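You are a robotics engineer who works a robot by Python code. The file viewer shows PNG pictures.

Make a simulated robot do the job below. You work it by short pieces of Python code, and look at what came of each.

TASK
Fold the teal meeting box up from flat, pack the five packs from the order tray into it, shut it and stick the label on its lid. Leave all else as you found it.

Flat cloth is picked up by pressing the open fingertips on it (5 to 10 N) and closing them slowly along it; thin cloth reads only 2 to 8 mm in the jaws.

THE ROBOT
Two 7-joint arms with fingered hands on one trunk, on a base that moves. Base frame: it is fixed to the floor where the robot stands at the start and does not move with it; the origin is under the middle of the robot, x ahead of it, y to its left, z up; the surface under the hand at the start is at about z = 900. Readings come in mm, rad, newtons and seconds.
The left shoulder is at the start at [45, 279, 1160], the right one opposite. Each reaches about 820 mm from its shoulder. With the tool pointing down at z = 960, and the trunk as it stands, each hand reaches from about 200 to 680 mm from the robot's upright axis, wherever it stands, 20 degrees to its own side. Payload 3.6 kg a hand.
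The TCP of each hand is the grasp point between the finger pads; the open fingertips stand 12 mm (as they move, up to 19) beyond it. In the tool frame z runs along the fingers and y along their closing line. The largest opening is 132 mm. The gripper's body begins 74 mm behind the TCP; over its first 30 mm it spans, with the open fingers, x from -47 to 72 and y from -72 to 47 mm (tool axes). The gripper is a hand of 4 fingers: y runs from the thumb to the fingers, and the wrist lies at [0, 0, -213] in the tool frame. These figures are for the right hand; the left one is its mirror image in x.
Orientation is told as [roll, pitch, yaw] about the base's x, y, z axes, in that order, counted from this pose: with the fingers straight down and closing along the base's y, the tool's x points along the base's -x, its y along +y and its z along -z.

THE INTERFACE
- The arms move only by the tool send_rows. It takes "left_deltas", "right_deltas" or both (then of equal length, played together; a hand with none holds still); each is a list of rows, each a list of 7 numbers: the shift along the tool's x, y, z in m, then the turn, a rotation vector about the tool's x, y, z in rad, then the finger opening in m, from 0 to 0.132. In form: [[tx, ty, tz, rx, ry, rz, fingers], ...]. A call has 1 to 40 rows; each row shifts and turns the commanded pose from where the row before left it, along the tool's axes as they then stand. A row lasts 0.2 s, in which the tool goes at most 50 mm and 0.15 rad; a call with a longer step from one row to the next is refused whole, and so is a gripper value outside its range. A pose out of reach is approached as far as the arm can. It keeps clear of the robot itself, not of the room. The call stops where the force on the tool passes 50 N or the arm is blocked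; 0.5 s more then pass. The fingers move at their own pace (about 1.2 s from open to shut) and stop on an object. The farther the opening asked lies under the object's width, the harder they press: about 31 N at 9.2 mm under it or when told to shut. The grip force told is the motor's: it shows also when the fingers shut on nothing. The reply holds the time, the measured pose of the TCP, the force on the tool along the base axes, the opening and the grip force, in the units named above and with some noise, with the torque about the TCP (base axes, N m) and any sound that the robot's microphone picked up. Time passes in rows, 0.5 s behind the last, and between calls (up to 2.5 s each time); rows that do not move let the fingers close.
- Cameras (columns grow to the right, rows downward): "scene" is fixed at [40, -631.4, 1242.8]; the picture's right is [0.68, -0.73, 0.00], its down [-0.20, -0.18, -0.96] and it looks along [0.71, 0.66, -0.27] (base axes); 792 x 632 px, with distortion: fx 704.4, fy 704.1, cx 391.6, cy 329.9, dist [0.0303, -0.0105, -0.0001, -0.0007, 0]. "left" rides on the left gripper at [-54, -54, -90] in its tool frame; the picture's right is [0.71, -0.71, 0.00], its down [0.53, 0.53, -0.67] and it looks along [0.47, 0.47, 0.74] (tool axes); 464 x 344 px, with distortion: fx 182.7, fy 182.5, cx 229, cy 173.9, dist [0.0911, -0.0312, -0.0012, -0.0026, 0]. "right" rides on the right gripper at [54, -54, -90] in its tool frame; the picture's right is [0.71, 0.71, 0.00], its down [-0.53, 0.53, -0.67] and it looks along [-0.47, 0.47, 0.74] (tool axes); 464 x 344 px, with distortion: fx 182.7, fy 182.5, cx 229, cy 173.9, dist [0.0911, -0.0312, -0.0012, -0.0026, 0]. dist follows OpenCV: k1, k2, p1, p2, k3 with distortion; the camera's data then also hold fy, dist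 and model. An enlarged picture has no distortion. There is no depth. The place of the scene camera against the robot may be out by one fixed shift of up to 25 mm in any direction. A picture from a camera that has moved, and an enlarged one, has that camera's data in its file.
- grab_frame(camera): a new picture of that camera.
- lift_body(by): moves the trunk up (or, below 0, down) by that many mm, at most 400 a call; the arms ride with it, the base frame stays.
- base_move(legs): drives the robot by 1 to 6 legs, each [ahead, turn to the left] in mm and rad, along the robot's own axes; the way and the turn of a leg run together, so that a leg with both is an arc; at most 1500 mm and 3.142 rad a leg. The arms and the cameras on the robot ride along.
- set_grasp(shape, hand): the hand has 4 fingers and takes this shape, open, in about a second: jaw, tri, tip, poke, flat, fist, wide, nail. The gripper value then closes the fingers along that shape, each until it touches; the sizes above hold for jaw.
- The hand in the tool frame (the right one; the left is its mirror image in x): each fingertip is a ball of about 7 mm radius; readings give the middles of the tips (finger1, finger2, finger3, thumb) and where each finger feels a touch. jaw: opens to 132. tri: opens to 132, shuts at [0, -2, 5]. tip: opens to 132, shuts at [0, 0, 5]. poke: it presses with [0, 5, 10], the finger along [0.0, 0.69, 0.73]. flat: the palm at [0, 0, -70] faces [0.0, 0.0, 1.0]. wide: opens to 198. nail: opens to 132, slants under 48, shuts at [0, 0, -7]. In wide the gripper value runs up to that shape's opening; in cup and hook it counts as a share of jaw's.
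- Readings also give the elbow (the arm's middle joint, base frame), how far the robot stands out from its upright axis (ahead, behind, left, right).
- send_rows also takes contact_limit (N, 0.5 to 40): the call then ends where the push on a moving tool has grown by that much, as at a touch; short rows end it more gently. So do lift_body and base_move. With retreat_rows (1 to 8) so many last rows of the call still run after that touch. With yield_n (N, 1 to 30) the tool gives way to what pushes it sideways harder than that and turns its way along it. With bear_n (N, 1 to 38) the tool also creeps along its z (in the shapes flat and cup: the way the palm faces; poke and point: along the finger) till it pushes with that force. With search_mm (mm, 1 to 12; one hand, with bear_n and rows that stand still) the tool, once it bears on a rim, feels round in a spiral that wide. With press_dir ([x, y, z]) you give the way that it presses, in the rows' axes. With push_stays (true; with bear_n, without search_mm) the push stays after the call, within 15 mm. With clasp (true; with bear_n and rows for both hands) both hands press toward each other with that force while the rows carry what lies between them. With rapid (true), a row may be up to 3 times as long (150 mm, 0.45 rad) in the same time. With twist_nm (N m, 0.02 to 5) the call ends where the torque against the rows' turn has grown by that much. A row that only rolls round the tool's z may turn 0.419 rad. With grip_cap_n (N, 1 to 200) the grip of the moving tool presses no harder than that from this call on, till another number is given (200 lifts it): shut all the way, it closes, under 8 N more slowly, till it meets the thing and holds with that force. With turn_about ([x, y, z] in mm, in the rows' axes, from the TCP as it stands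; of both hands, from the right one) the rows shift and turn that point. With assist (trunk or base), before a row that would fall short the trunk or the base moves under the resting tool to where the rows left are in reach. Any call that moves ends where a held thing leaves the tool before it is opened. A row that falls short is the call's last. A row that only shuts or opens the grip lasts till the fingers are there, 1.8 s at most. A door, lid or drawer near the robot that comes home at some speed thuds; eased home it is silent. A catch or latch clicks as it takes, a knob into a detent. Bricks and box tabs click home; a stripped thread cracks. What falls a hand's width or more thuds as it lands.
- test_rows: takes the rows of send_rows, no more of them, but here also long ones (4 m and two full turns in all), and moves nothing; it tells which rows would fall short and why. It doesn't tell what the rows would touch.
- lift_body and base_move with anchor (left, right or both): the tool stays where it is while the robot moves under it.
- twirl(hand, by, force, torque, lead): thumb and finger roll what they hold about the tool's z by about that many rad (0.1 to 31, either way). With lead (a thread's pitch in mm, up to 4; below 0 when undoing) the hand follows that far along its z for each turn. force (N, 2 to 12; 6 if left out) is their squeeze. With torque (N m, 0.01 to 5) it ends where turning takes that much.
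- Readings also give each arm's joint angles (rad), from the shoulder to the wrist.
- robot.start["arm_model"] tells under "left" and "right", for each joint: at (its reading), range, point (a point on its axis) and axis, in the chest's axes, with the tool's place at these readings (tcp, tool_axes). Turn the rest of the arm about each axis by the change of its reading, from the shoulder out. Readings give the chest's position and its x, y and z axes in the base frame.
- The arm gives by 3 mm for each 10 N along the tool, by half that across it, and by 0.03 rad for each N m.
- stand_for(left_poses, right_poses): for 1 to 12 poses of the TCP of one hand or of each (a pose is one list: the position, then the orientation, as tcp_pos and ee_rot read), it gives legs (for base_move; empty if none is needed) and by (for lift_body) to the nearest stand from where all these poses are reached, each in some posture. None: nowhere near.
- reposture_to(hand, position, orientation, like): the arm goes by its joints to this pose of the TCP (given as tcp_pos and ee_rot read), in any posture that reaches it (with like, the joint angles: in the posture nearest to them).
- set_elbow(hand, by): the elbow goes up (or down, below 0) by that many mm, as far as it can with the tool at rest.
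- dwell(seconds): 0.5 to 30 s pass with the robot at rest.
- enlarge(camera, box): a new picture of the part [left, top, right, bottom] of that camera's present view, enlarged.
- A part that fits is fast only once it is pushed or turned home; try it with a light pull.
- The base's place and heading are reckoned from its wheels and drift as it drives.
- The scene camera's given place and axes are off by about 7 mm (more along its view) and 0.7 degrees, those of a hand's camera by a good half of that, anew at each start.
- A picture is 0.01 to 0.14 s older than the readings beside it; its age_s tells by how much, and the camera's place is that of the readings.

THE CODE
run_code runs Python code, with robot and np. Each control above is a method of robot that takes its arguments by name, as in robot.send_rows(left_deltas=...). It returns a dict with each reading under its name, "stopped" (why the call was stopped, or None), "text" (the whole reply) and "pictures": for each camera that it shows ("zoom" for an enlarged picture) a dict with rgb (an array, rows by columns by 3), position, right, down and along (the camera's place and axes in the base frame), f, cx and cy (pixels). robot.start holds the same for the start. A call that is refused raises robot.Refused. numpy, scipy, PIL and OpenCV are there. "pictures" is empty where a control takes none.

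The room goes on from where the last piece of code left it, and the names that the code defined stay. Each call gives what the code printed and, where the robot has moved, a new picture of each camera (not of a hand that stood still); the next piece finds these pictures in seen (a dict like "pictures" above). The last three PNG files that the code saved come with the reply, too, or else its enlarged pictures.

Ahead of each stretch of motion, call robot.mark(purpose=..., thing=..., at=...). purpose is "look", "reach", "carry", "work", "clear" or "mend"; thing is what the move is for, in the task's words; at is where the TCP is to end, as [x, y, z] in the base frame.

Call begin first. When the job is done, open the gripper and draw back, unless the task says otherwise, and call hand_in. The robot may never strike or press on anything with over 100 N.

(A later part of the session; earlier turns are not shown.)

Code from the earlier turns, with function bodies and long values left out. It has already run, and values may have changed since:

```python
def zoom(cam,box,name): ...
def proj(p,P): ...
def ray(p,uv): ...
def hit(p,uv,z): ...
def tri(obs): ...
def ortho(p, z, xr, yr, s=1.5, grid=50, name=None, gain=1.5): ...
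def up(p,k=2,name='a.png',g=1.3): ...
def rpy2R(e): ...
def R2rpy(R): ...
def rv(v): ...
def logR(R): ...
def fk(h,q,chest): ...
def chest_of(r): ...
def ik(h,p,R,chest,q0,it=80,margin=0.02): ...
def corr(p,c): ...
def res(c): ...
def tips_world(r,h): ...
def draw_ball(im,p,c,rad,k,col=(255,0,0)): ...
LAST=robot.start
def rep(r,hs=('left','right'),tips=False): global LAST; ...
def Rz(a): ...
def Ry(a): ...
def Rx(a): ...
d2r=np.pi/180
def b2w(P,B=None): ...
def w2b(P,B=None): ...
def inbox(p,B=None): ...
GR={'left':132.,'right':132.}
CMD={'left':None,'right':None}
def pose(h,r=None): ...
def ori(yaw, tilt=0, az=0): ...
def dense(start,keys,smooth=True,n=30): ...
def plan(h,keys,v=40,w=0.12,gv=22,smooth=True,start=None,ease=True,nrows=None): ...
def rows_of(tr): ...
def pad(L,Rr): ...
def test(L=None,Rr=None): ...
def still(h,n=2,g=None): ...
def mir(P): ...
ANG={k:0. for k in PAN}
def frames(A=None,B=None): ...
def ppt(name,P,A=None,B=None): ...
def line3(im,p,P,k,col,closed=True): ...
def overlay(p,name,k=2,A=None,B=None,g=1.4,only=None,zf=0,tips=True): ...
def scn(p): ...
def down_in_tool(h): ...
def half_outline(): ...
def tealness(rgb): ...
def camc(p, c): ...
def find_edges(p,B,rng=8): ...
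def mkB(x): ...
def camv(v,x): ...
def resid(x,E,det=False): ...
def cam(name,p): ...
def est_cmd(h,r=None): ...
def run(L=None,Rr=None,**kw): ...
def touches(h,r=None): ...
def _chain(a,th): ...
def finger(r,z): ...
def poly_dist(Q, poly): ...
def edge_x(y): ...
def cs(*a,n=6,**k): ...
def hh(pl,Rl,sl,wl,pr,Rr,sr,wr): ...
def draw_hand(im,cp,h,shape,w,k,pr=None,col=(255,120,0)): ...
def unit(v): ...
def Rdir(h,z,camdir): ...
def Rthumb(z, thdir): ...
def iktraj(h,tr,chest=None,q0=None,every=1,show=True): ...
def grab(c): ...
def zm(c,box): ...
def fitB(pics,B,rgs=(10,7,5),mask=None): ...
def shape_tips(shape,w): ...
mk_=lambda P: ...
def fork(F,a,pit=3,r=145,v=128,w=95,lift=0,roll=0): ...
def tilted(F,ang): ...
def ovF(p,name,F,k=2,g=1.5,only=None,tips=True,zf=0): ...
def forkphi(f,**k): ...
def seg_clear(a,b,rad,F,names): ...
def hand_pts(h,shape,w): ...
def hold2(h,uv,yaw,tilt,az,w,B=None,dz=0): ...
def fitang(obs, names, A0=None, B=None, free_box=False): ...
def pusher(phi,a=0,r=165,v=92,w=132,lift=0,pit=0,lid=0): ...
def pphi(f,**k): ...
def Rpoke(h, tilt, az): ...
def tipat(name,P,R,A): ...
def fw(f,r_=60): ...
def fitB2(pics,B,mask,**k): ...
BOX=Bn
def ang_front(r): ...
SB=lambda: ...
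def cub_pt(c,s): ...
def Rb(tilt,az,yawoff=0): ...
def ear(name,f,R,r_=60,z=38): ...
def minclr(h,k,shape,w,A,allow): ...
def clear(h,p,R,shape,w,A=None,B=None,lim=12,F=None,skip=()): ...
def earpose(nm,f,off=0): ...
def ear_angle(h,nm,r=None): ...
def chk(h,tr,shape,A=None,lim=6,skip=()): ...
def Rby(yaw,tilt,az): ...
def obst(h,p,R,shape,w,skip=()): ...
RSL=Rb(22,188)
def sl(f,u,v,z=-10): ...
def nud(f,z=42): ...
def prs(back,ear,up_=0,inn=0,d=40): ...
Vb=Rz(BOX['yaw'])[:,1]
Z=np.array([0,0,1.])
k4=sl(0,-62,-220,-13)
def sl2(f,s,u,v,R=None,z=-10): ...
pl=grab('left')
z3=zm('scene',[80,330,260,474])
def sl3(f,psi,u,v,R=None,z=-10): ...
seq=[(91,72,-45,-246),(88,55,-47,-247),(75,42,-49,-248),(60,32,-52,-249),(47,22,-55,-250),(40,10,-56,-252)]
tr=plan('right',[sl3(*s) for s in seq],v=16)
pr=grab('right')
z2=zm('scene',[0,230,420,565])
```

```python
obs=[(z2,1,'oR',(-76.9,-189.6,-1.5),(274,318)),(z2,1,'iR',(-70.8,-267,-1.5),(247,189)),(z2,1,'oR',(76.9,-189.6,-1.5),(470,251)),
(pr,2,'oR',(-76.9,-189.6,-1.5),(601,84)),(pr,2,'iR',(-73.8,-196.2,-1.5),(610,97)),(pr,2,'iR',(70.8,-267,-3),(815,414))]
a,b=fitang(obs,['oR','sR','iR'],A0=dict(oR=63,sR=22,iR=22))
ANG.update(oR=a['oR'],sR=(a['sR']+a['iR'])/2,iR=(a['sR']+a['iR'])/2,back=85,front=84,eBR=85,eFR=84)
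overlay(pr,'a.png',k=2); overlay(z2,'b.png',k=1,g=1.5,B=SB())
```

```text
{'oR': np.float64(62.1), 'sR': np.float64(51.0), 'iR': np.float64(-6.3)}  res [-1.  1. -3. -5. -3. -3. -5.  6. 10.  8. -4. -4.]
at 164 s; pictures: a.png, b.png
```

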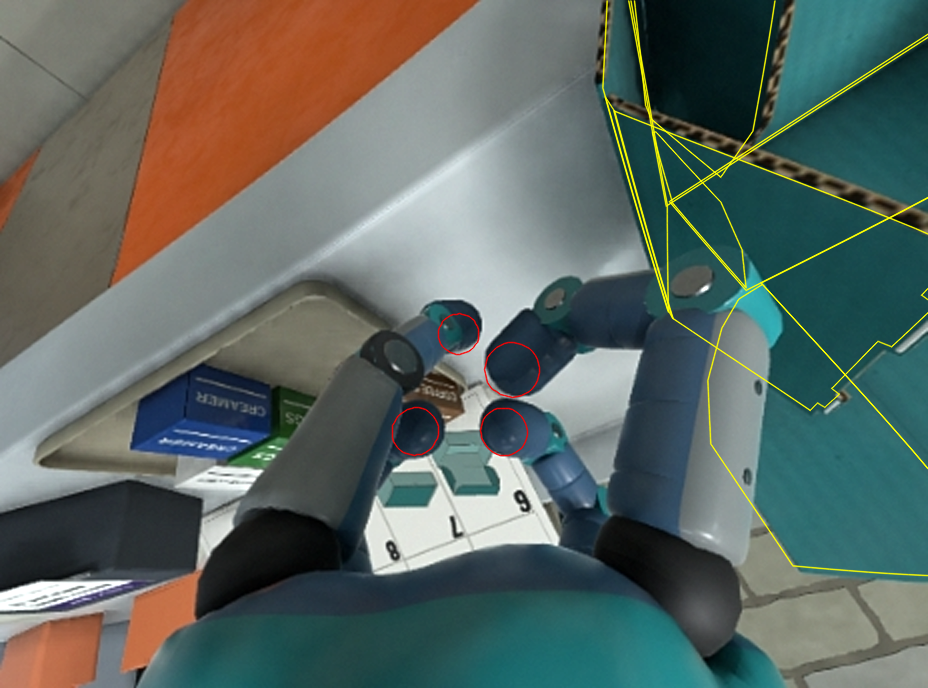

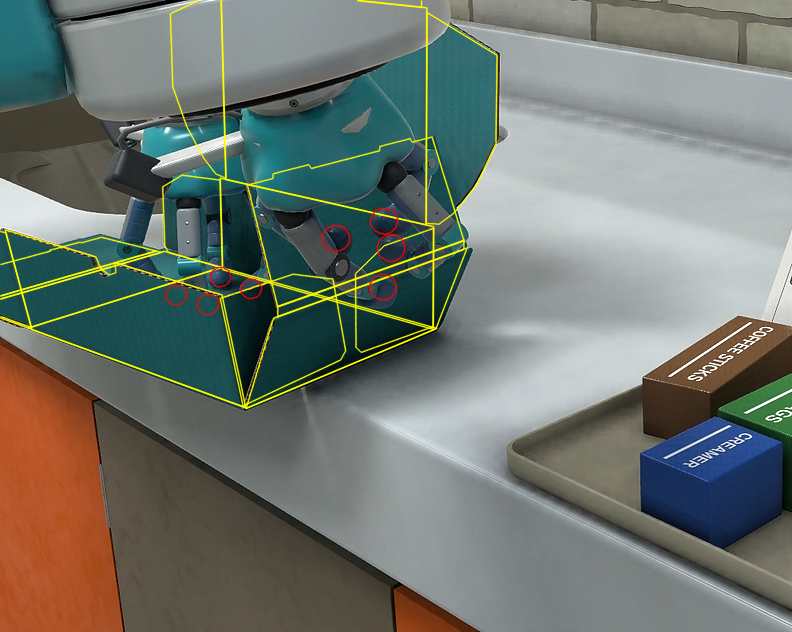

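```python
def roll(side,f,psi,d=50,hgt=None,uc=-4,gapU=0,gapL=0,tilt=None,D=None):
    # side 'R' or 'L'; returns (p,R,g)
    m=-1 if side=='R' else 1; h='right' if side=='R' else 'left'
    A={'o'+side:f,'s'+side:psi/2,'i'+side:psi/2}
    U=ppt('i'+side,(uc,m*(196.23+d),-10-gapU),A)
    Ub_,Vb_=Rz(BOX['yaw'])[:,0],Rz(BOX['yaw'])[:,1]; inw=-m*Vb_
    if tilt is None:
        L=ppt('o'+side,(uc,m*(116.83+hgt),-10-gapL),A)
    else:
        L=U-D*(np.cos(tilt*d2r)*inw+np.sin(tilt*d2r)*Z)
    e=U-L; Dd=np.linalg.norm(e); e/=Dd
    z=(e@Z)*inw-(e@inw)*Z
    R=Rdir(h,z,-Ub_); return ((U+L)/2-5*z,R,np.sqrt(2)*Dd-14)
def showroll(side,k,A):
    h='right' if side=='R' else 'left'
    c=[x for x in clear(h,k[0],k[1],'jaw',k[2],A,lim=10) if not (x[1].endswith('tip') and x[2] in('i'+side,'o'+side))]
    o='left' if h=='right' else 'right'; po,Ro=pose(o)
    H=hh(po,Ro,'jaw',GR[o],k[0],k[1],'jaw',k[2]) if h=='right' else hh(k[0],k[1],'jaw',k[2],po,Ro,'jaw',GR[o])
    print(w2b(k[0]),'tilt %.0f g %.0f'%(np.degrees(np.arccos(-k[1][2,2])),k[2]),c[:3],H,obst(h,k[0],k[1],'jaw',k[2])[0])
RS=[(62,44,dict(tilt=47,D=90,gapU=5)),(76,52,dict(tilt=47,D=89)),(90,62,dict(hgt=42,gapL=6)),(90,85,dict(hgt=35,gapL=2)),(90,110,dict(hgt=29)),(90,135,dict(hgt=25)),(90,155,dict(hgt=23)),(90,170,dict(hgt=23)),(90,180,dict(hgt=23))]
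for f,s,kw in RS:
    print(f,s,end=' '); showroll('R',roll('R',f,s,**kw),{'oR':f,'sR':s/2,'iR':s/2,'eFR':89,'eBR':89})
kS=roll('R',*RS[0][:2],**RS[0][2]); kP=(kS[0]-25*kS[1][:,2],kS[1])
print(cs('right',kP[0],kP[1],'jaw',132,lim=30), cs('right',kP[0],kP[1],'poke',0,lim=30))
tr=plan('right',[kP],v=30); chk('right',tr,'poke',lim=15)
tr2=plan('right',[kP]+[roll('R',f,s,**kw)[:2] for f,s,kw in RS],v=30); iktraj('right',tr2,every=3); t=test(Rr=tr2)
```

```text
62 44 [  -4.  -185.7   92.3] tilt 47 g 113 [(8.8, 'f1.D', 'iR'), (8.8, 'f2.D', 'iR')] (151, 'palm', 'f2.tip') 72
76 52 [  -4.  -143.4   91.9] tilt 47 g 112 [(4.8, 'f1.D', 'iR'), (4.8, 'f2.D', 'iR')] (110, 'palm', 'f2.tip') 105
90 62 [  -4.  -106.5   78.2] tilt 49 g 113 [(5.0, 'f1.D', 'iR'), (5.0, 'f2.D', 'iR'), (7.8, 'f3.tip', 'eBR')] (74, 'palm', 'f2.tip') 125
90 85 [ -4.  -98.9  65.8] tilt 41 g 107 [(3.8, 'f3.tip', 'eBR'), (3.9, 'th.tip', 'eFR'), (4.6, 'f1.D', 'iR')] (64, 'palm', 'f2.tip') 133
90 110 [ -4.  -96.2  51.8] tilt 31 g 92 [(1.7, 'f3.tip', 'eBR'), (1.9, 'th.tip', 'eFR'), (3.8, 'f3.D', 'oR')] (64, 'palm', 'f2.D') 137
90 135 [ -4.  -99.2  39.4] tilt 21 g 72 [(1.6, 'f3.tip', 'eBR'), (1.7, 'th.tip', 'eFR'), (3.5, 'f3.D', 'oR')] (70, 'f3.P', 'f2.D') 139
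90 155 [  -4.  -104.5   31.8] tilt 12 g 51 [(1.5, 'f3.tip', 'eBR'), (1.6, 'th.tip', 'eFR'), (3.3, 'f1.D', 'iR')] (76, 'palm', 'f2.M') 140
90 170 [  -4.  -109.7   28.3] tilt 5 g 33 [(1.4, 'f3.tip', 'eBR'), (1.5, 'th.tip', 'eFR'), (3.1, 'f1.D', 'iR')] (78, 'palm', 'palm') 143
90 180 [  -4.  -113.5   26.9] tilt 0 g 21 [(1.3, 'f3.tip', 'eBR'), (1.4, 'th.tip', 'eFR'), (2.9, 'f1.D', 'iR')] (67, 'wrist', 'wrist') 146
f1.tip-iR:25 f2.tip-iR:25 f1.D-iR:30 f2.D-iR:30 
rows 9 
0 [1.49, 1.34, -1.29, 2.24, 1.44, -1.24, 0.96] el [ 204. -302. 1217.] err 0 0.00
3 [1.41, 1.37, -1.23, 2.03, 1.74, -1.08, 0.45] el [ 194. -311. 1207.] err 0 0.00
6 [1.3, 1.3, -1.14, 1.76, 2.11, -1.11, -0.11] el [ 209. -306. 1179.] err 0 0.00
9 [1.22, 1.15, -1.08, 1.54, 2.32, -1.25, -0.45] el [ 235. -285. 1144.] err 0 0.00
12 [1.24, 1.03, -1.12, 1.65, 2.24, -1.07, -0.31] el [ 260. -258. 1129.] err 0 0.00
15 [1.43, 0.94, -1.31, 1.69, 1.98, -1.1, -0.04] el [ 285. -224. 1163.] err 0 0.00
18 [1.59, 0.83, -1.48, 1.68, 1.79, -1.24, 0.17] el [ 306. -180. 1193.] err 0 0.00
20 [1.66, 0.76, -1.55, 1.66, 1.73, -1.34, 0.24] el [ 314. -155. 1205.] err 0 0.00
every row is in reach
right fingertips at the last pose, as now bent (base frame): [[427.0, 107.0, 956.0], [453.0, 111.0, 956.0], [458.0, 85.0, 956.0], [442.0, 95.0, 924.0]]
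at 164 s; pictures: scene
```

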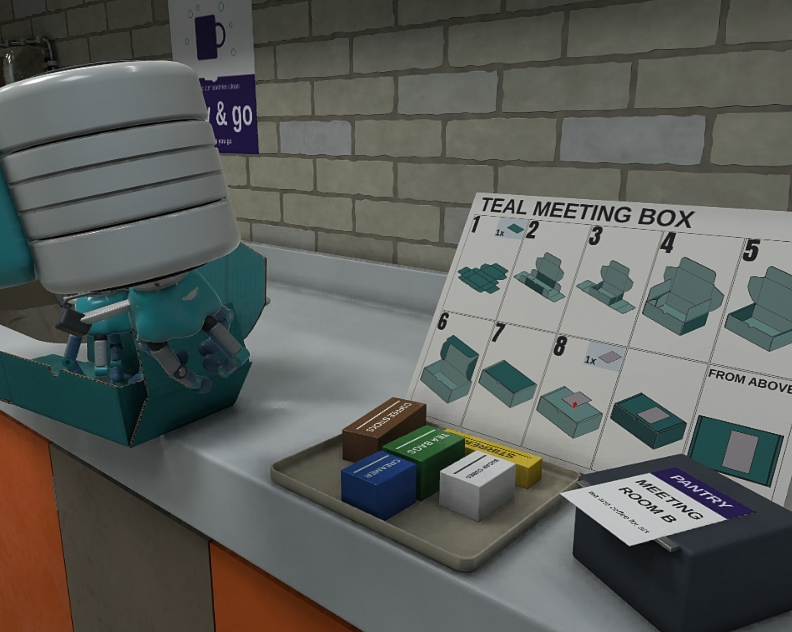

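```python
robot.mark(purpose='reach',thing='right inner wall of the meeting box',at=list(kS[0]))
r=run(Rr=tr,quiet=True)
r=robot.set_grasp(shape='jaw',hand='right'); rep(r,('right',)); GR['right']=132; CMD['right']=est_cmd('right')
pr=grab('right'); overlay(pr,'a.png',k=2)
z2=zm('scene',[0,230,420,565]); overlay(z2,'b.png',k=1,g=1.5,B=SB())
print(w2b(tips_world(LAST,'right')))
```

```text
t 166.9 stopped: None
  right [ 458.4    6.8 1011.7] [ 37.4  31.1 -23.9] F [-0.4 -1.2 -0.7] T [-0.03, 0.04, -0.03] w 126.8 g 0.0 q [1.22, 1.17, -1.05, 1.53, 2.33, -1.28, -0.46]
   | left_touch: [[-22.2, 2.1, 10.2], [-2.2, 23.6, 11.0], [23.8, 3.6, 11.3], [-1.2, -31.0, 10.9]]
[[ -52.5 -166.8  141. ]
 [  45.6 -167.9  140.4]
 [  45.4 -232.6   70. ]
 [ -52.6 -233.3   68.3]]
at 167 s; pictures: scene, right, a.png, b.png
```

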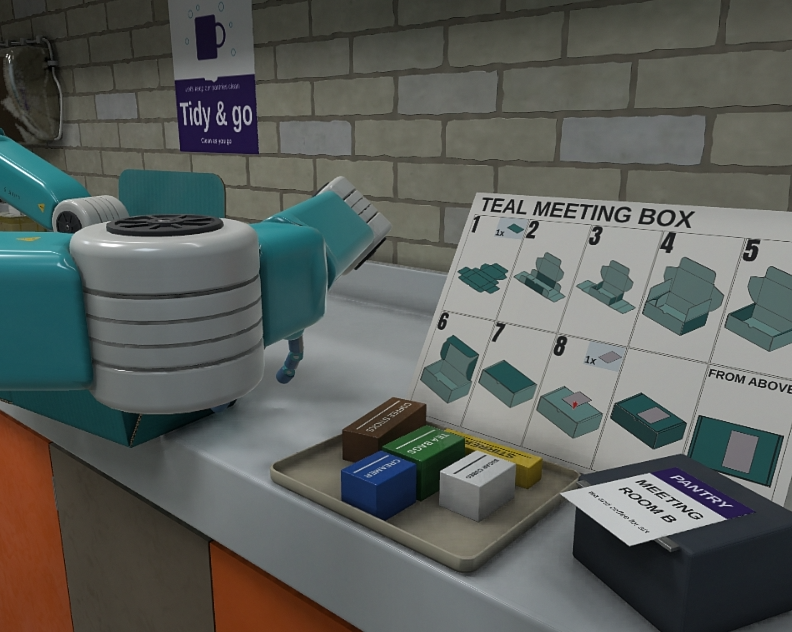

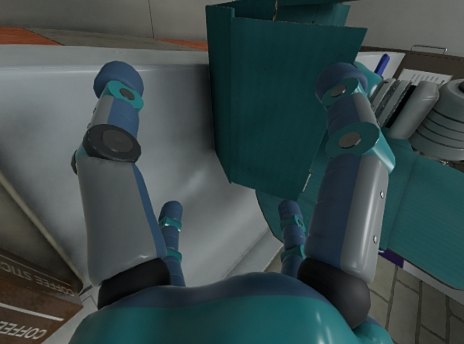

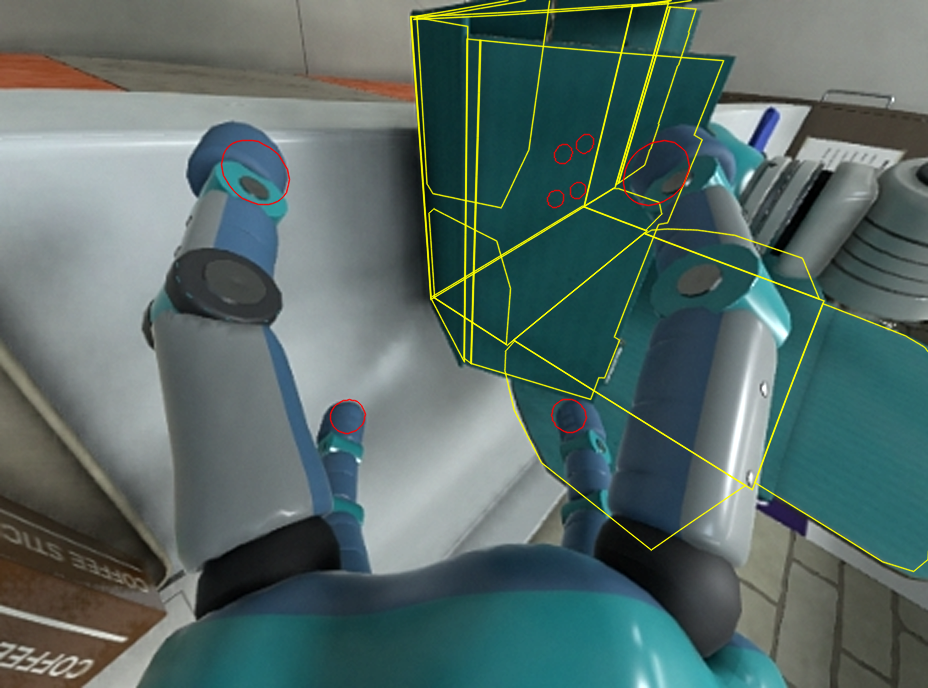

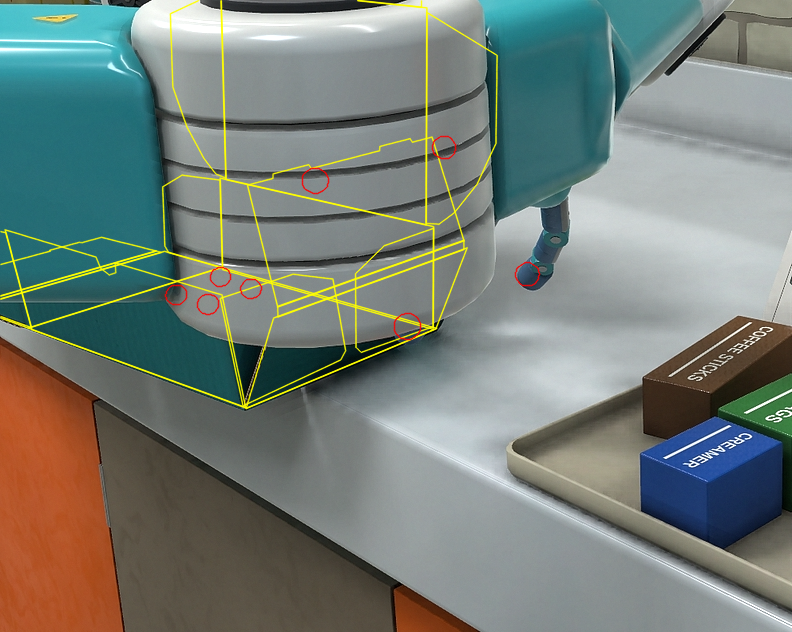

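```python
def qg(tr,step=3.2):
    out=[tr[0]]; g=tr[0][2]; gend=tr[-1][2]
    for i,k in enumerate(tr[1:],1):
        if abs(k[2]-g)>=step and (abs(k[2]-gend)>=step or k[2]==gend): g=k[2]
        out.append((k[0],k[1],g))
    return out
keys=[roll('R',f,s,**kw) for f,s,kw in RS[:5]]
robot.mark(purpose='work',thing='right inner wall of the meeting box',at=list(roll('R',90,180,hgt=23)[0]))
tr=qg(plan('right',keys,v=11,w=0.06,gv=6))
print([round(k[2]) for k in tr])
r=run(Rr=tr,grip_cap_n=14)
ANG.update(oR=90,sR=55,iR=55,eFR=89,eBR=89)
print(w2b(tips_world(LAST,'right')))
pr=grab('right'); overlay(pr,'a.png',k=2)
z2=zm('scene',[0,230,420,565]); overlay(z2,'b.png',k=1,g=1.5,B=SB())
```

```text
[132, 132, 123, 117, 113, 113, 113, 113, 113, 113, 113, 113, 113, 108, 105, 100, 100, 92]
t 170.8 stopped: None
  right [438.8 112.9 953.9] [ 23.1  21.5 -30.8] F [-0.5  0.2  2.3] T [0.05, 0.02, -0.01] w 92.2 g 0.0 q [1.4, 0.95, -1.3, 1.69, 1.98, -1.09, -0.05]
   | left_touch: [[-23.1, 2.6, 10.2], [-2.1, 24.5, 9.6], [23.4, 3.1, 11.2], [-2.0, -30.8, 11.4]]
   | right_touch: [[51.0, -3.3, 9.7], [-2.4, 50.7, 9.1], -, -]
   | right joints allow a turn about the tool's z of: [3.491, -2.967]
   err right [-0.3 -0.  -0.4] [ 0.   0.1 -0.3]
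[[ -41.3  -61.4   66.7]
 [  33.6  -61.7   66.6]
 [  32.7 -126.2   27.8]
 [ -41.9 -125.9   27.9]]
at 171 s; pictures: scene, right, a.png, b.png
```

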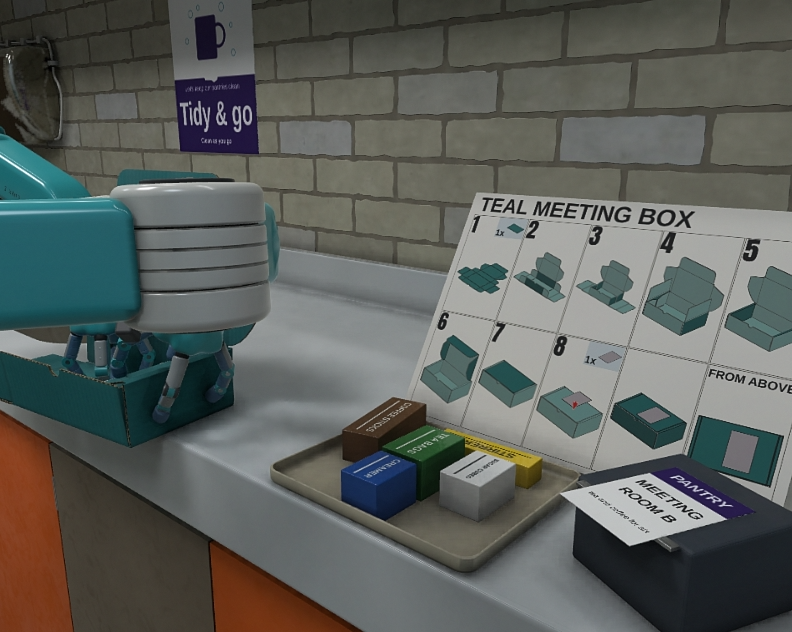

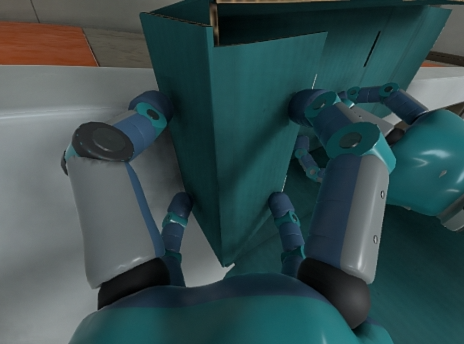

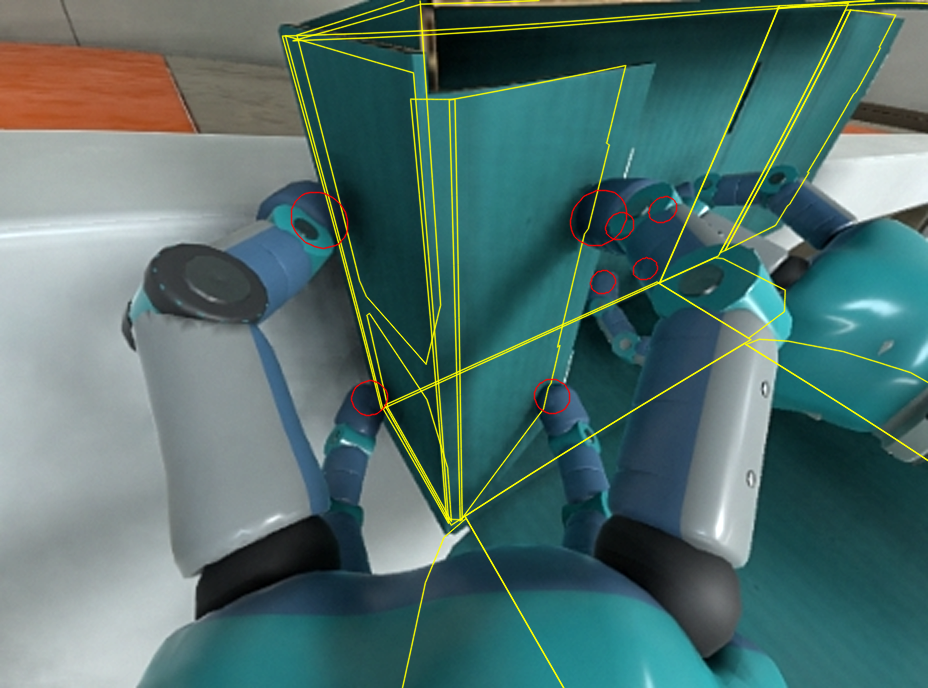

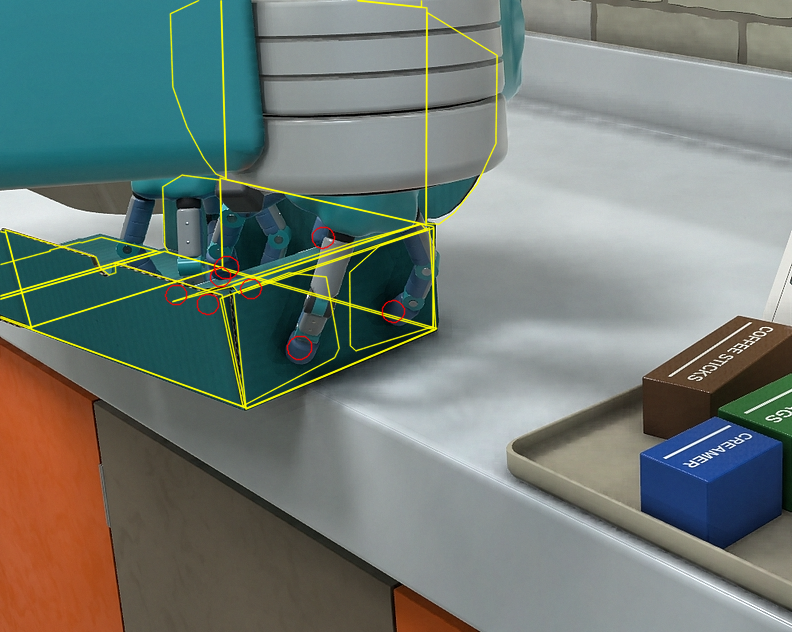

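```python
keys=[roll('R',f,s,**kw) for f,s,kw in RS[5:]]
keys[-1]=(keys[-1][0],keys[-1][1],14)
tr=qg(plan('right',keys,v=8,w=0.05,gv=5.5))
tr+= [tr[-1]]*2
print([round(k[2]) for k in tr])
r=run(Rr=tr,grip_cap_n=14)
ANG.update(oR=90,sR=90,iR=90,eFR=90,eBR=90)
print(w2b(tips_world(LAST,'right')))
pr=grab('right'); overlay(pr,'a.png',k=2)
z2=zm('scene',[0,230,420,565]); overlay(z2,'b.png',k=1,g=1.5,B=SB())
```

```text
[92, 92, 85, 79, 74, 69, 64, 58, 53, 48, 43, 38, 32, 27, 22, 22, 14, 14, 14]
t 174.5 stopped: None
  right [441.5 101.  934.7] [  0.6   0.5 -34.6] F [-0.4 10.9  8.4] T [0.44, 0.13, -0.12] w 40.7 g 13.9 q [1.62, 0.76, -1.51, 1.67, 1.71, -1.35, 0.24]
   | left_touch: [[-22.5, 2.4, 10.1], [-2.6, 24.3, 10.3], [24.9, 3.6, 11.0], [-1.5, -30.7, 11.6]]
   | right_touch: [[21.8, -3.9, 9.1], [-4.3, 19.9, 9.0], [-18.7, 2.8, 2.4], [3.0, -18.9, 2.9]]
   | right joints allow a turn about the tool's z of: [2.793, -3.142]
   err right [-0.7  5.1  5.3] [1.2 0.2 0.2]
[[ -19.4  -92.7   29.7]
 [  11.2  -92.8   30.6]
 [  11.8 -123.9   28.8]
 [ -19.8 -124.1   28.3]]
at 175 s; pictures: scene, right, a.png, b.png
```

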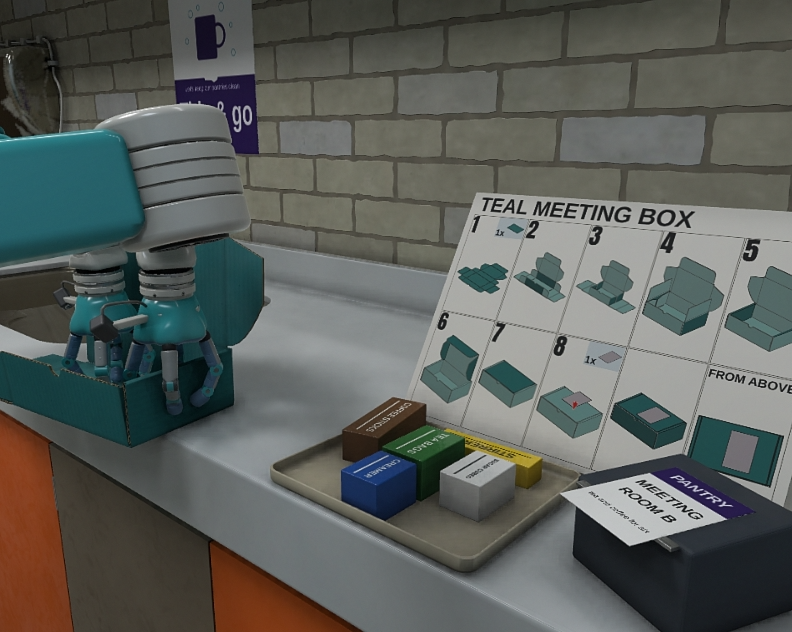

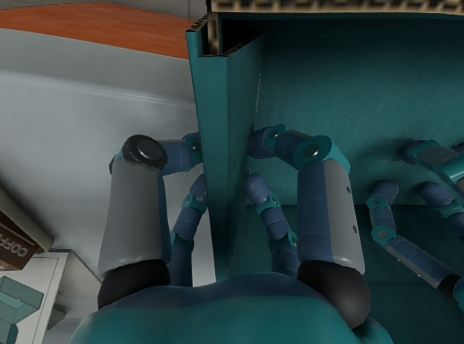

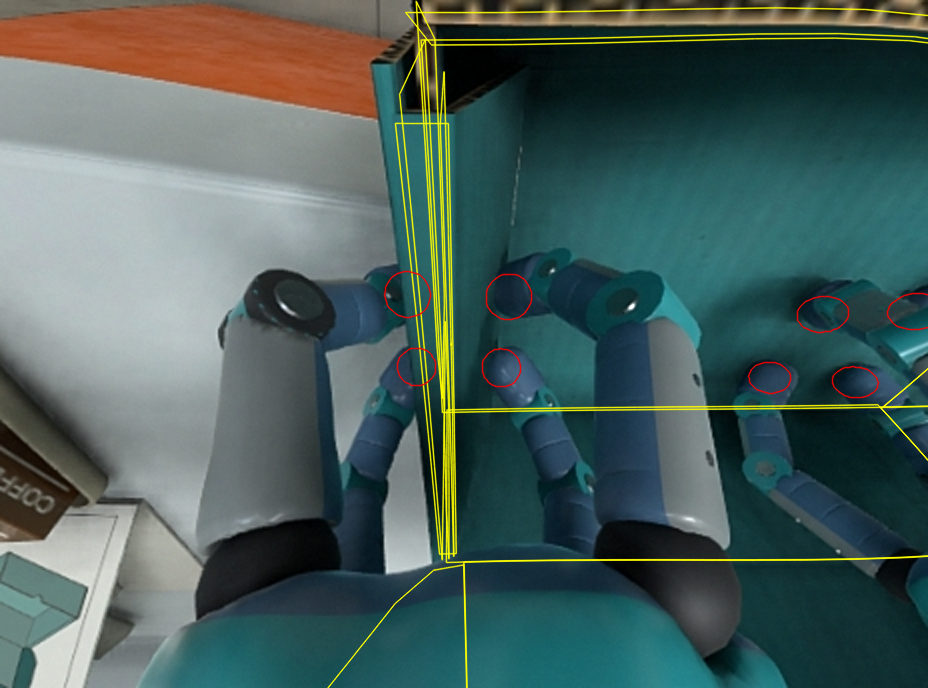

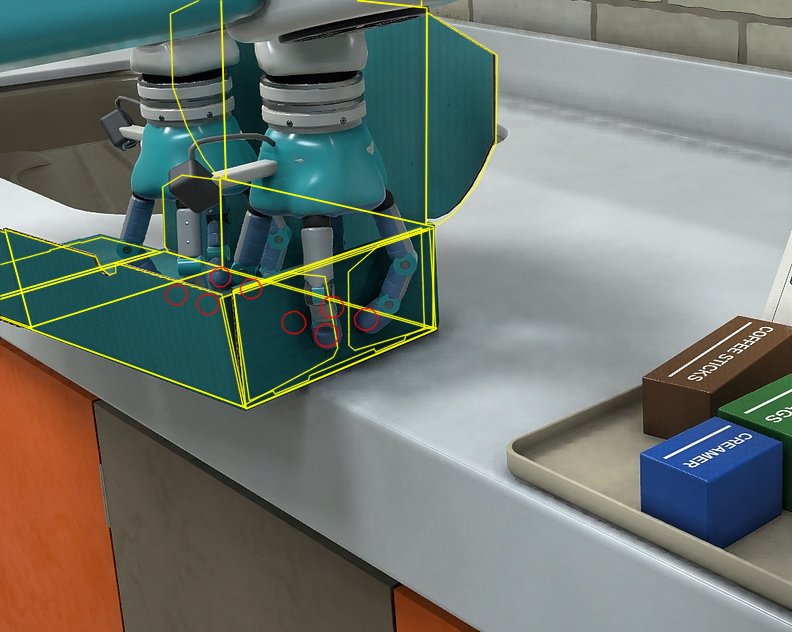

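```python
z1=zm('right',[170,0,330,120]); up(z1,2,'c.png',2.0)
k=roll('R',90,180,hgt=23)
print(w2b(k[0]),w2b(CMD['right'][0]),w2b(pose('right')[0]))
tr=plan('right',[(k[0]+7*Z+1.5*Vb,k[1],8)],v=2.5,gv=100)
tr=[tr[0]]+[(a,b,8) for a,b,c in tr[1:]]; tr+=[tr[-1]]*3
r=run(Rr=tr,grip_cap_n=24)
print(w2b(tips_world(LAST,'right')))
pr=grab('right'); overlay(pr,'a.png',k=2)
z1=zm('right',[170,0,330,120]); up(z1,2,'b.png',2.0)
```

```text
[  -4.  -113.5   26.9] [  -4.  -110.    29.7] [  -3.8 -108.4   32.2]
t 175.6 stopped: None
  right [443.   94.1 932.7] [ -0.6  -0.3 -35.4] F [1.3 5.6 0.1] T [0.13, 0.02, -0.12] w 30.9 g 24.2 q [1.63, 0.75, -1.53, 1.66, 1.71, -1.35, 0.25]
   | left_touch: [[-22.6, 1.6, 10.5], [-1.8, 23.8, 10.5], [24.7, 1.7, 10.5], [-1.6, -31.5, 11.6]]
   | right_touch: [[9.1, -2.0, 4.4], [-2.2, 9.1, 4.1], [-11.1, 2.5, 4.5], [2.5, -9.4, 0.2]]
   | right joints allow a turn about the tool's z of: [2.793, -3.142]
   err right [ 1.1 -3.3 -3.7] [-0.3  0.2 -0.5]
[[ -12.2 -106.6   29.9]
 [   4.6 -107.2   29.8]
 [   5.5 -125.6   29.3]
 [ -11.9 -124.    30.5]]
at 176 s; pictures: scene, right, c.png, a.png, b.png
```

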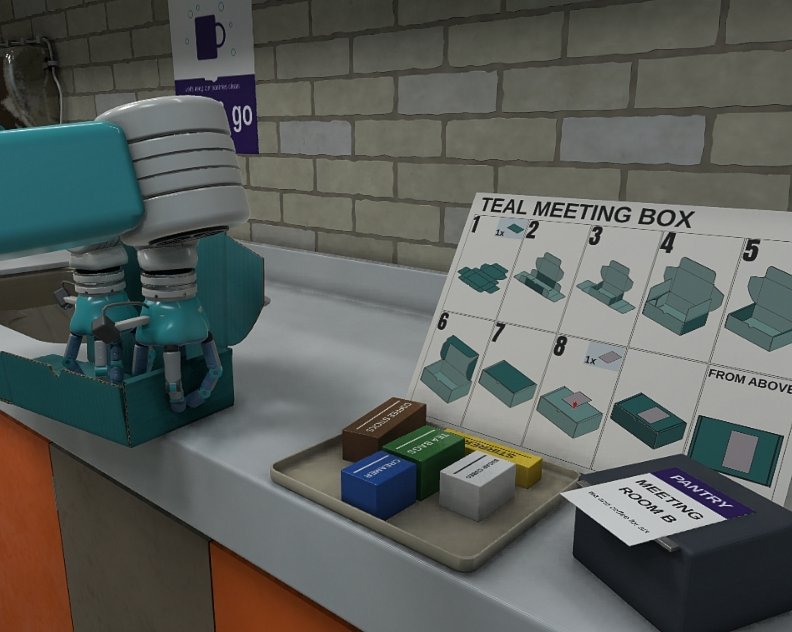

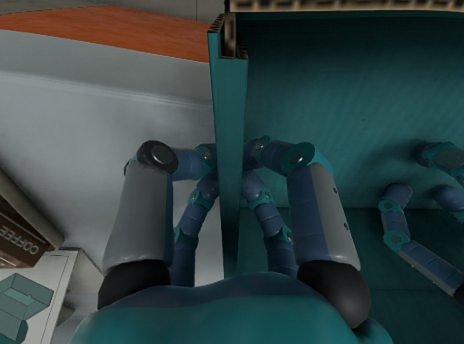

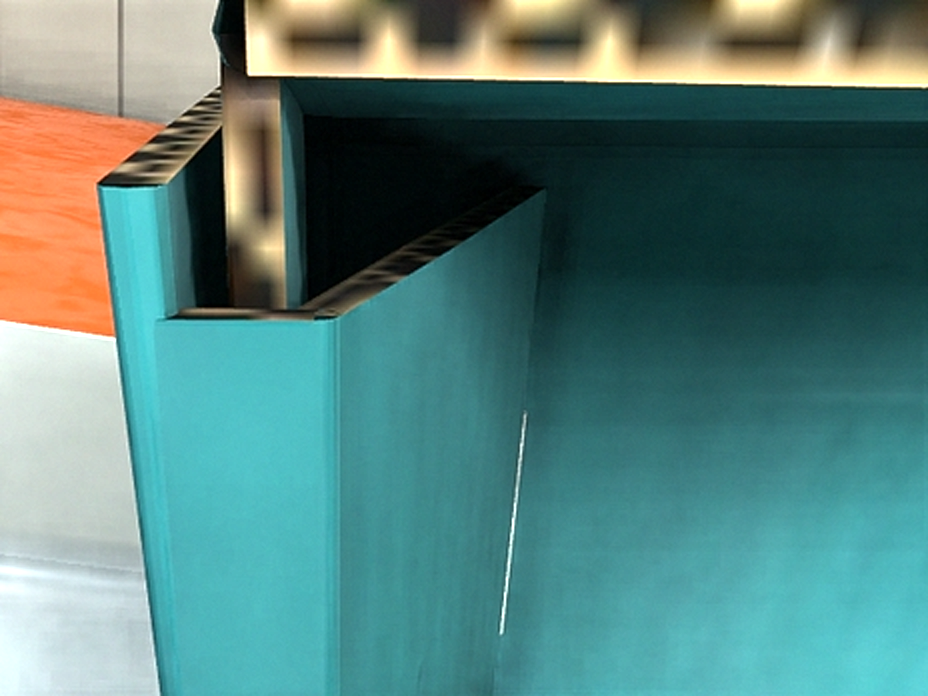

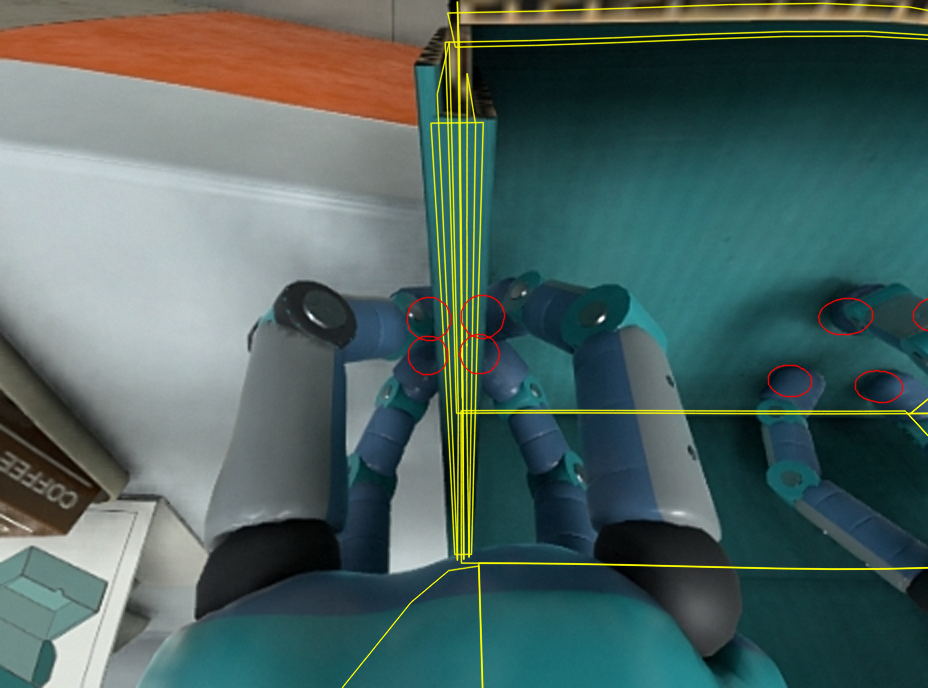

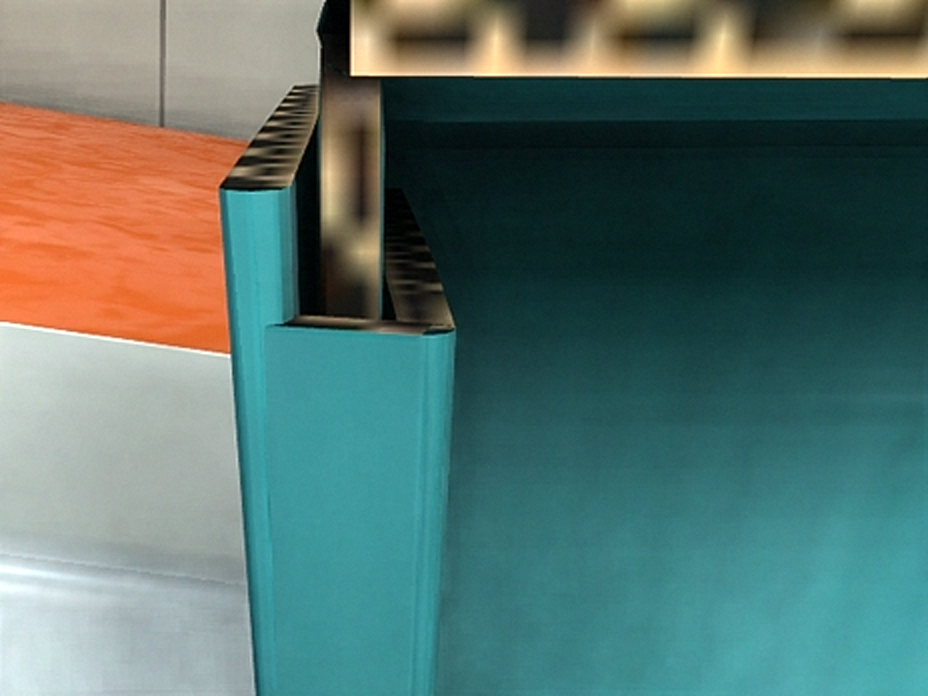

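```python
print(r['text']); print([k for k in r.keys()])
z2=zm('scene',[80,330,260,474]); up(z2,1,'a.png',1.8)
z1=zm('right',[200,60,300,135]); up(z1,2,'b.png',2.6)
```

```text
time_s: 175.6
left_tcp_pos: [441.9, 263.7, 912.8]
left_ee_rot: [-0.012, 0.013, 2.519]
left_contact_force: [1.3, 3.9, 28.8]
left_mean force: [0.64, 3.48, 28.38]
left_still pressing with: 28
left_wrist_torque: [0.33, -0.16, 0.07]
left_grip_width: 50.5
left_grasp_force: 0.5
left_shape: jaw
left_fingertips: [[-25.4, 0.1, 3.3], [0.4, 24.7, 3.2], [25.7, 0.3, 2.7], [-0.3, -30.1, 2.5]]
left_touch: [[-22.6, 1.6, 10.5], [-1.8, 23.8, 10.5], [24.7, 1.7, 10.5], [-1.6, -31.5, 11.6]]
left_joint angles: [1.822, 0.492, -1.787, 1.504, -1.262, 1.129, 2.211]
left_elbow: [327.9, 505.9, 1241.4]
right_tcp_pos: [443.0, 94.1, 932.7]
right_ee_rot: [-0.011, -0.006, -0.617]
right_contact_force: [1.3, 5.6, 0.1]
right_mean force: [0.33, 5.03, -0.13]
right_wrist_torque: [0.13, 0.02, -0.12]
right_grip_width: 30.9
right_grasp_force: 24.2
right_shape: jaw
right_fingertips: [[12.4, 0.0, 0.2], [0.2, 11.6, 0.3], [-13.5, -0.7, 1.0], [-0.2, -12.0, -0.2]]
right_touch: [[9.1, -2.0, 4.4], [-2.2, 9.1, 4.1], [-11.1, 2.5, 4.5], [2.5, -9.4, 0.2]]
right_joint angles: [1.628, 0.752, -1.534, 1.66, 1.705, -1.349, 0.25]
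right_elbow: [313.9, -155.5, 1212.6]
right joints allow a turn about the tool's z of: [2.793, -3.142]
trunk travel left (down, up): [-421.0, 255.0]
robot x, y, heading: [-25.1, 225.3, -0.006]
stands out: [518.0, 260.0, 356.0, 445.0]
chest position: [-17.9, 222.8, 1147.8]
chest axes: [[0.9996, -0.0035, -0.0277], [0.0035, 1.0, -0.0006], [0.0277, 0.0005, 0.9996]]
['stopped', 'text', 'time_s', 'left_tcp_pos', 'left_ee_rot', 'left_contact_force', 'left_mean force', 'left_still pressing with', 'left_wrist_torque', 'left_grip_width', 'left_grasp_force', 'left_shape', 'left_fingertips', 'left_touch', 'left_joint angles', 'left_elbow', 'right_tcp_pos', 'right_ee_rot', 'right_contact_force', 'right_mean force', 'right_wrist_torque', 'right_grip_width', 'right_grasp_force', 'right_shape', 'right_fingertips', 'right_touch', 'right_joint angles', 'right_elbow', "right joints allow a turn about the tool's z of", 'trunk travel left (down, up)', 'robot x, y, heading', 'stands out', 'chest position', 'chest axes', 'pictures']
at 176 s; pictures: a.png, b.png
```

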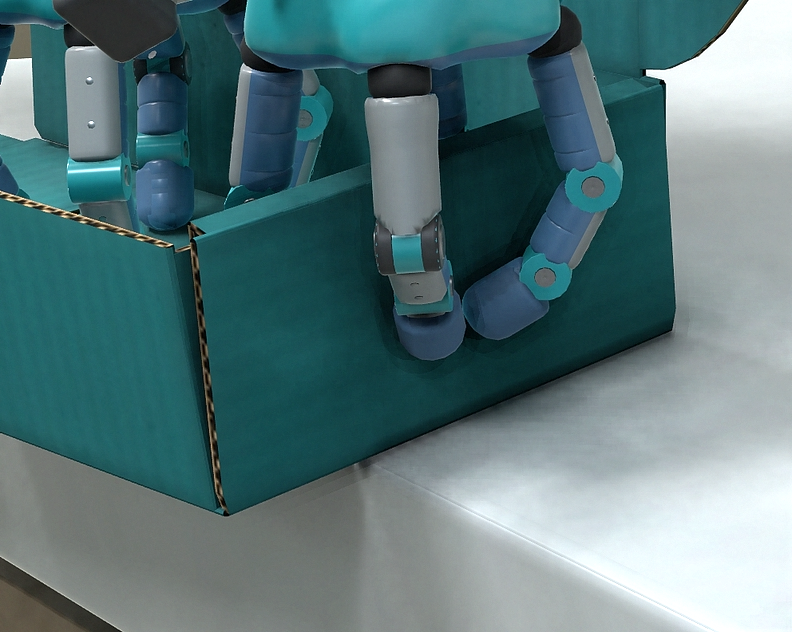

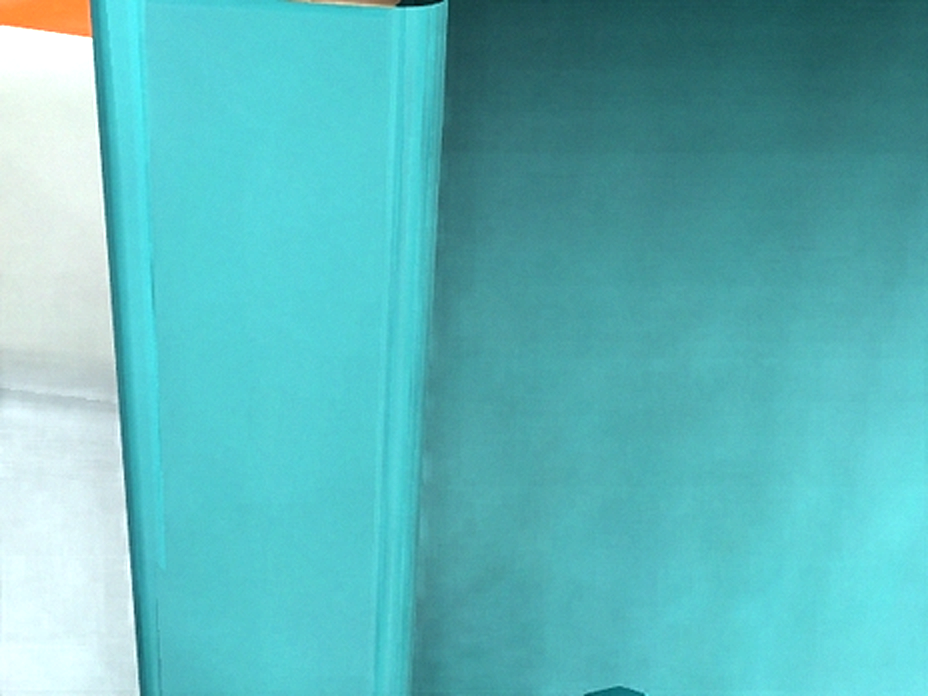

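```python
CMD['right']=est_cmd('right'); p0,R0_=CMD['right']; print(w2b(p0))
tr=plan('right',[(p0-4*Z+1.5*Vb,R0_)],v=1.5); tr+=[tr[-1]]*1
r=run(Rr=tr,contact_limit=10)
print([l for l in r['text'].split('\n') if 'click' in l or 'sound' in l or 'hear' in l])
z1=zm('right',[170,0,330,120]); up(z1,2,'a.png',2.0)
```

```text
[  -3.8 -116.2   30.2]
t 176.8 stopped: None
  right [442.9  94.3 932.5] [ -0.6  -0.6 -35.4] F [-0.3 -0.6  7.6] T [0.06, 0.01, -0.13] w 30.9 g 24.0 q [1.63, 0.75, -1.53, 1.66, 1.7, -1.35, 0.26]
   | left_touch: [[-23.9, 2.4, 8.8], [-2.2, 24.3, 10.2], [25.1, 3.1, 10.5], [-2.9, -31.3, 10.6]]
   | right_touch: [[9.3, -2.9, 3.9], [-3.3, 8.7, 3.7], [-11.1, 3.7, 4.3], [2.5, -9.8, -0.2]]
   | right joints allow a turn about the tool's z of: [2.793, -3.142]
   err right [ 0.4 -0.4  3.8] [ 0.1 -0.2 -0.3]
[]
at 177 s; pictures: scene, a.png
```

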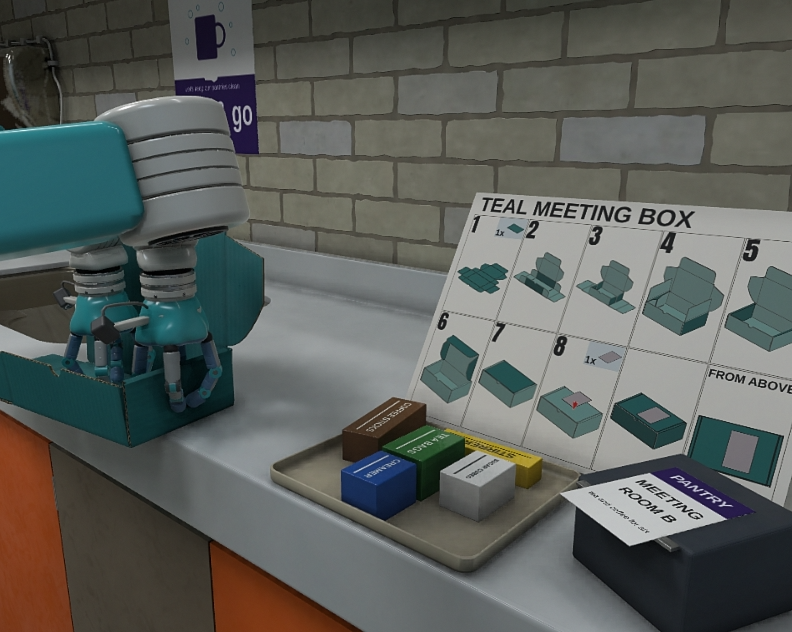

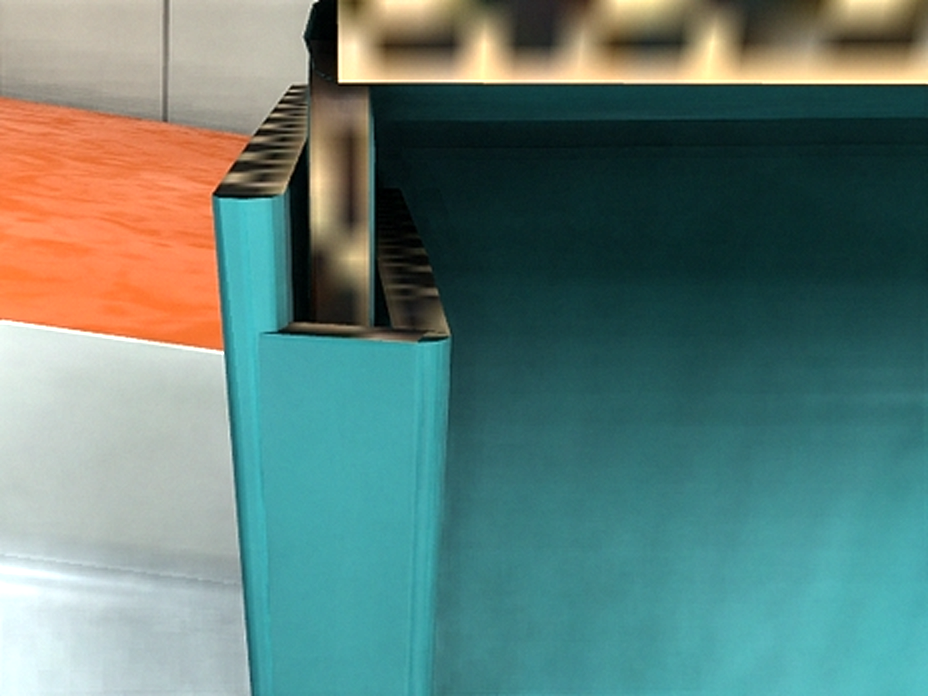

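```python
p0,R0_=CMD['right']
pm=pose('right')[0]
tr=[(p0,R0_,8)]+[(p0+(pm-p0)*min(1,(i+1)/2)*0.7,R0_,g) for i,g in enumerate([14,20,26,33,42,50])]
robot.mark(purpose='clear',thing='right inner wall of the meeting box',at=list(pm))
r=run(Rr=tr)
print([l for l in r['text'].split('\n') if 'click' in l or 'sound' in l or 'hear' in l])
z1=zm('right',[170,0,330,120]); up(z1,2,'a.png',2.0)
pr=grab('right'); overlay(pr,'b.png',k=2)
```

```text
t 179.7 stopped: None
  right [442.7  94.6 930.3] [ -1.   -0.6 -35.1] F [ 0.1  0.2 -0.2] T [-0.02, 0.01, -0.02] w 49.1 g 0.0 q [1.62, 0.75, -1.54, 1.66, 1.7, -1.35, 0.25]
   | left_touch: [[-22.8, 2.1, 9.9], [-1.9, 24.6, 9.7], [25.2, 2.5, 10.8], [-2.0, -31.1, 11.2]]
   | right joints allow a turn about the tool's z of: [2.793, -3.142]
   err right [-0.2  0.3 -1.5] [-0.2  0.3  0.1]
[]
at 180 s; pictures: scene, right, a.png, b.png
```

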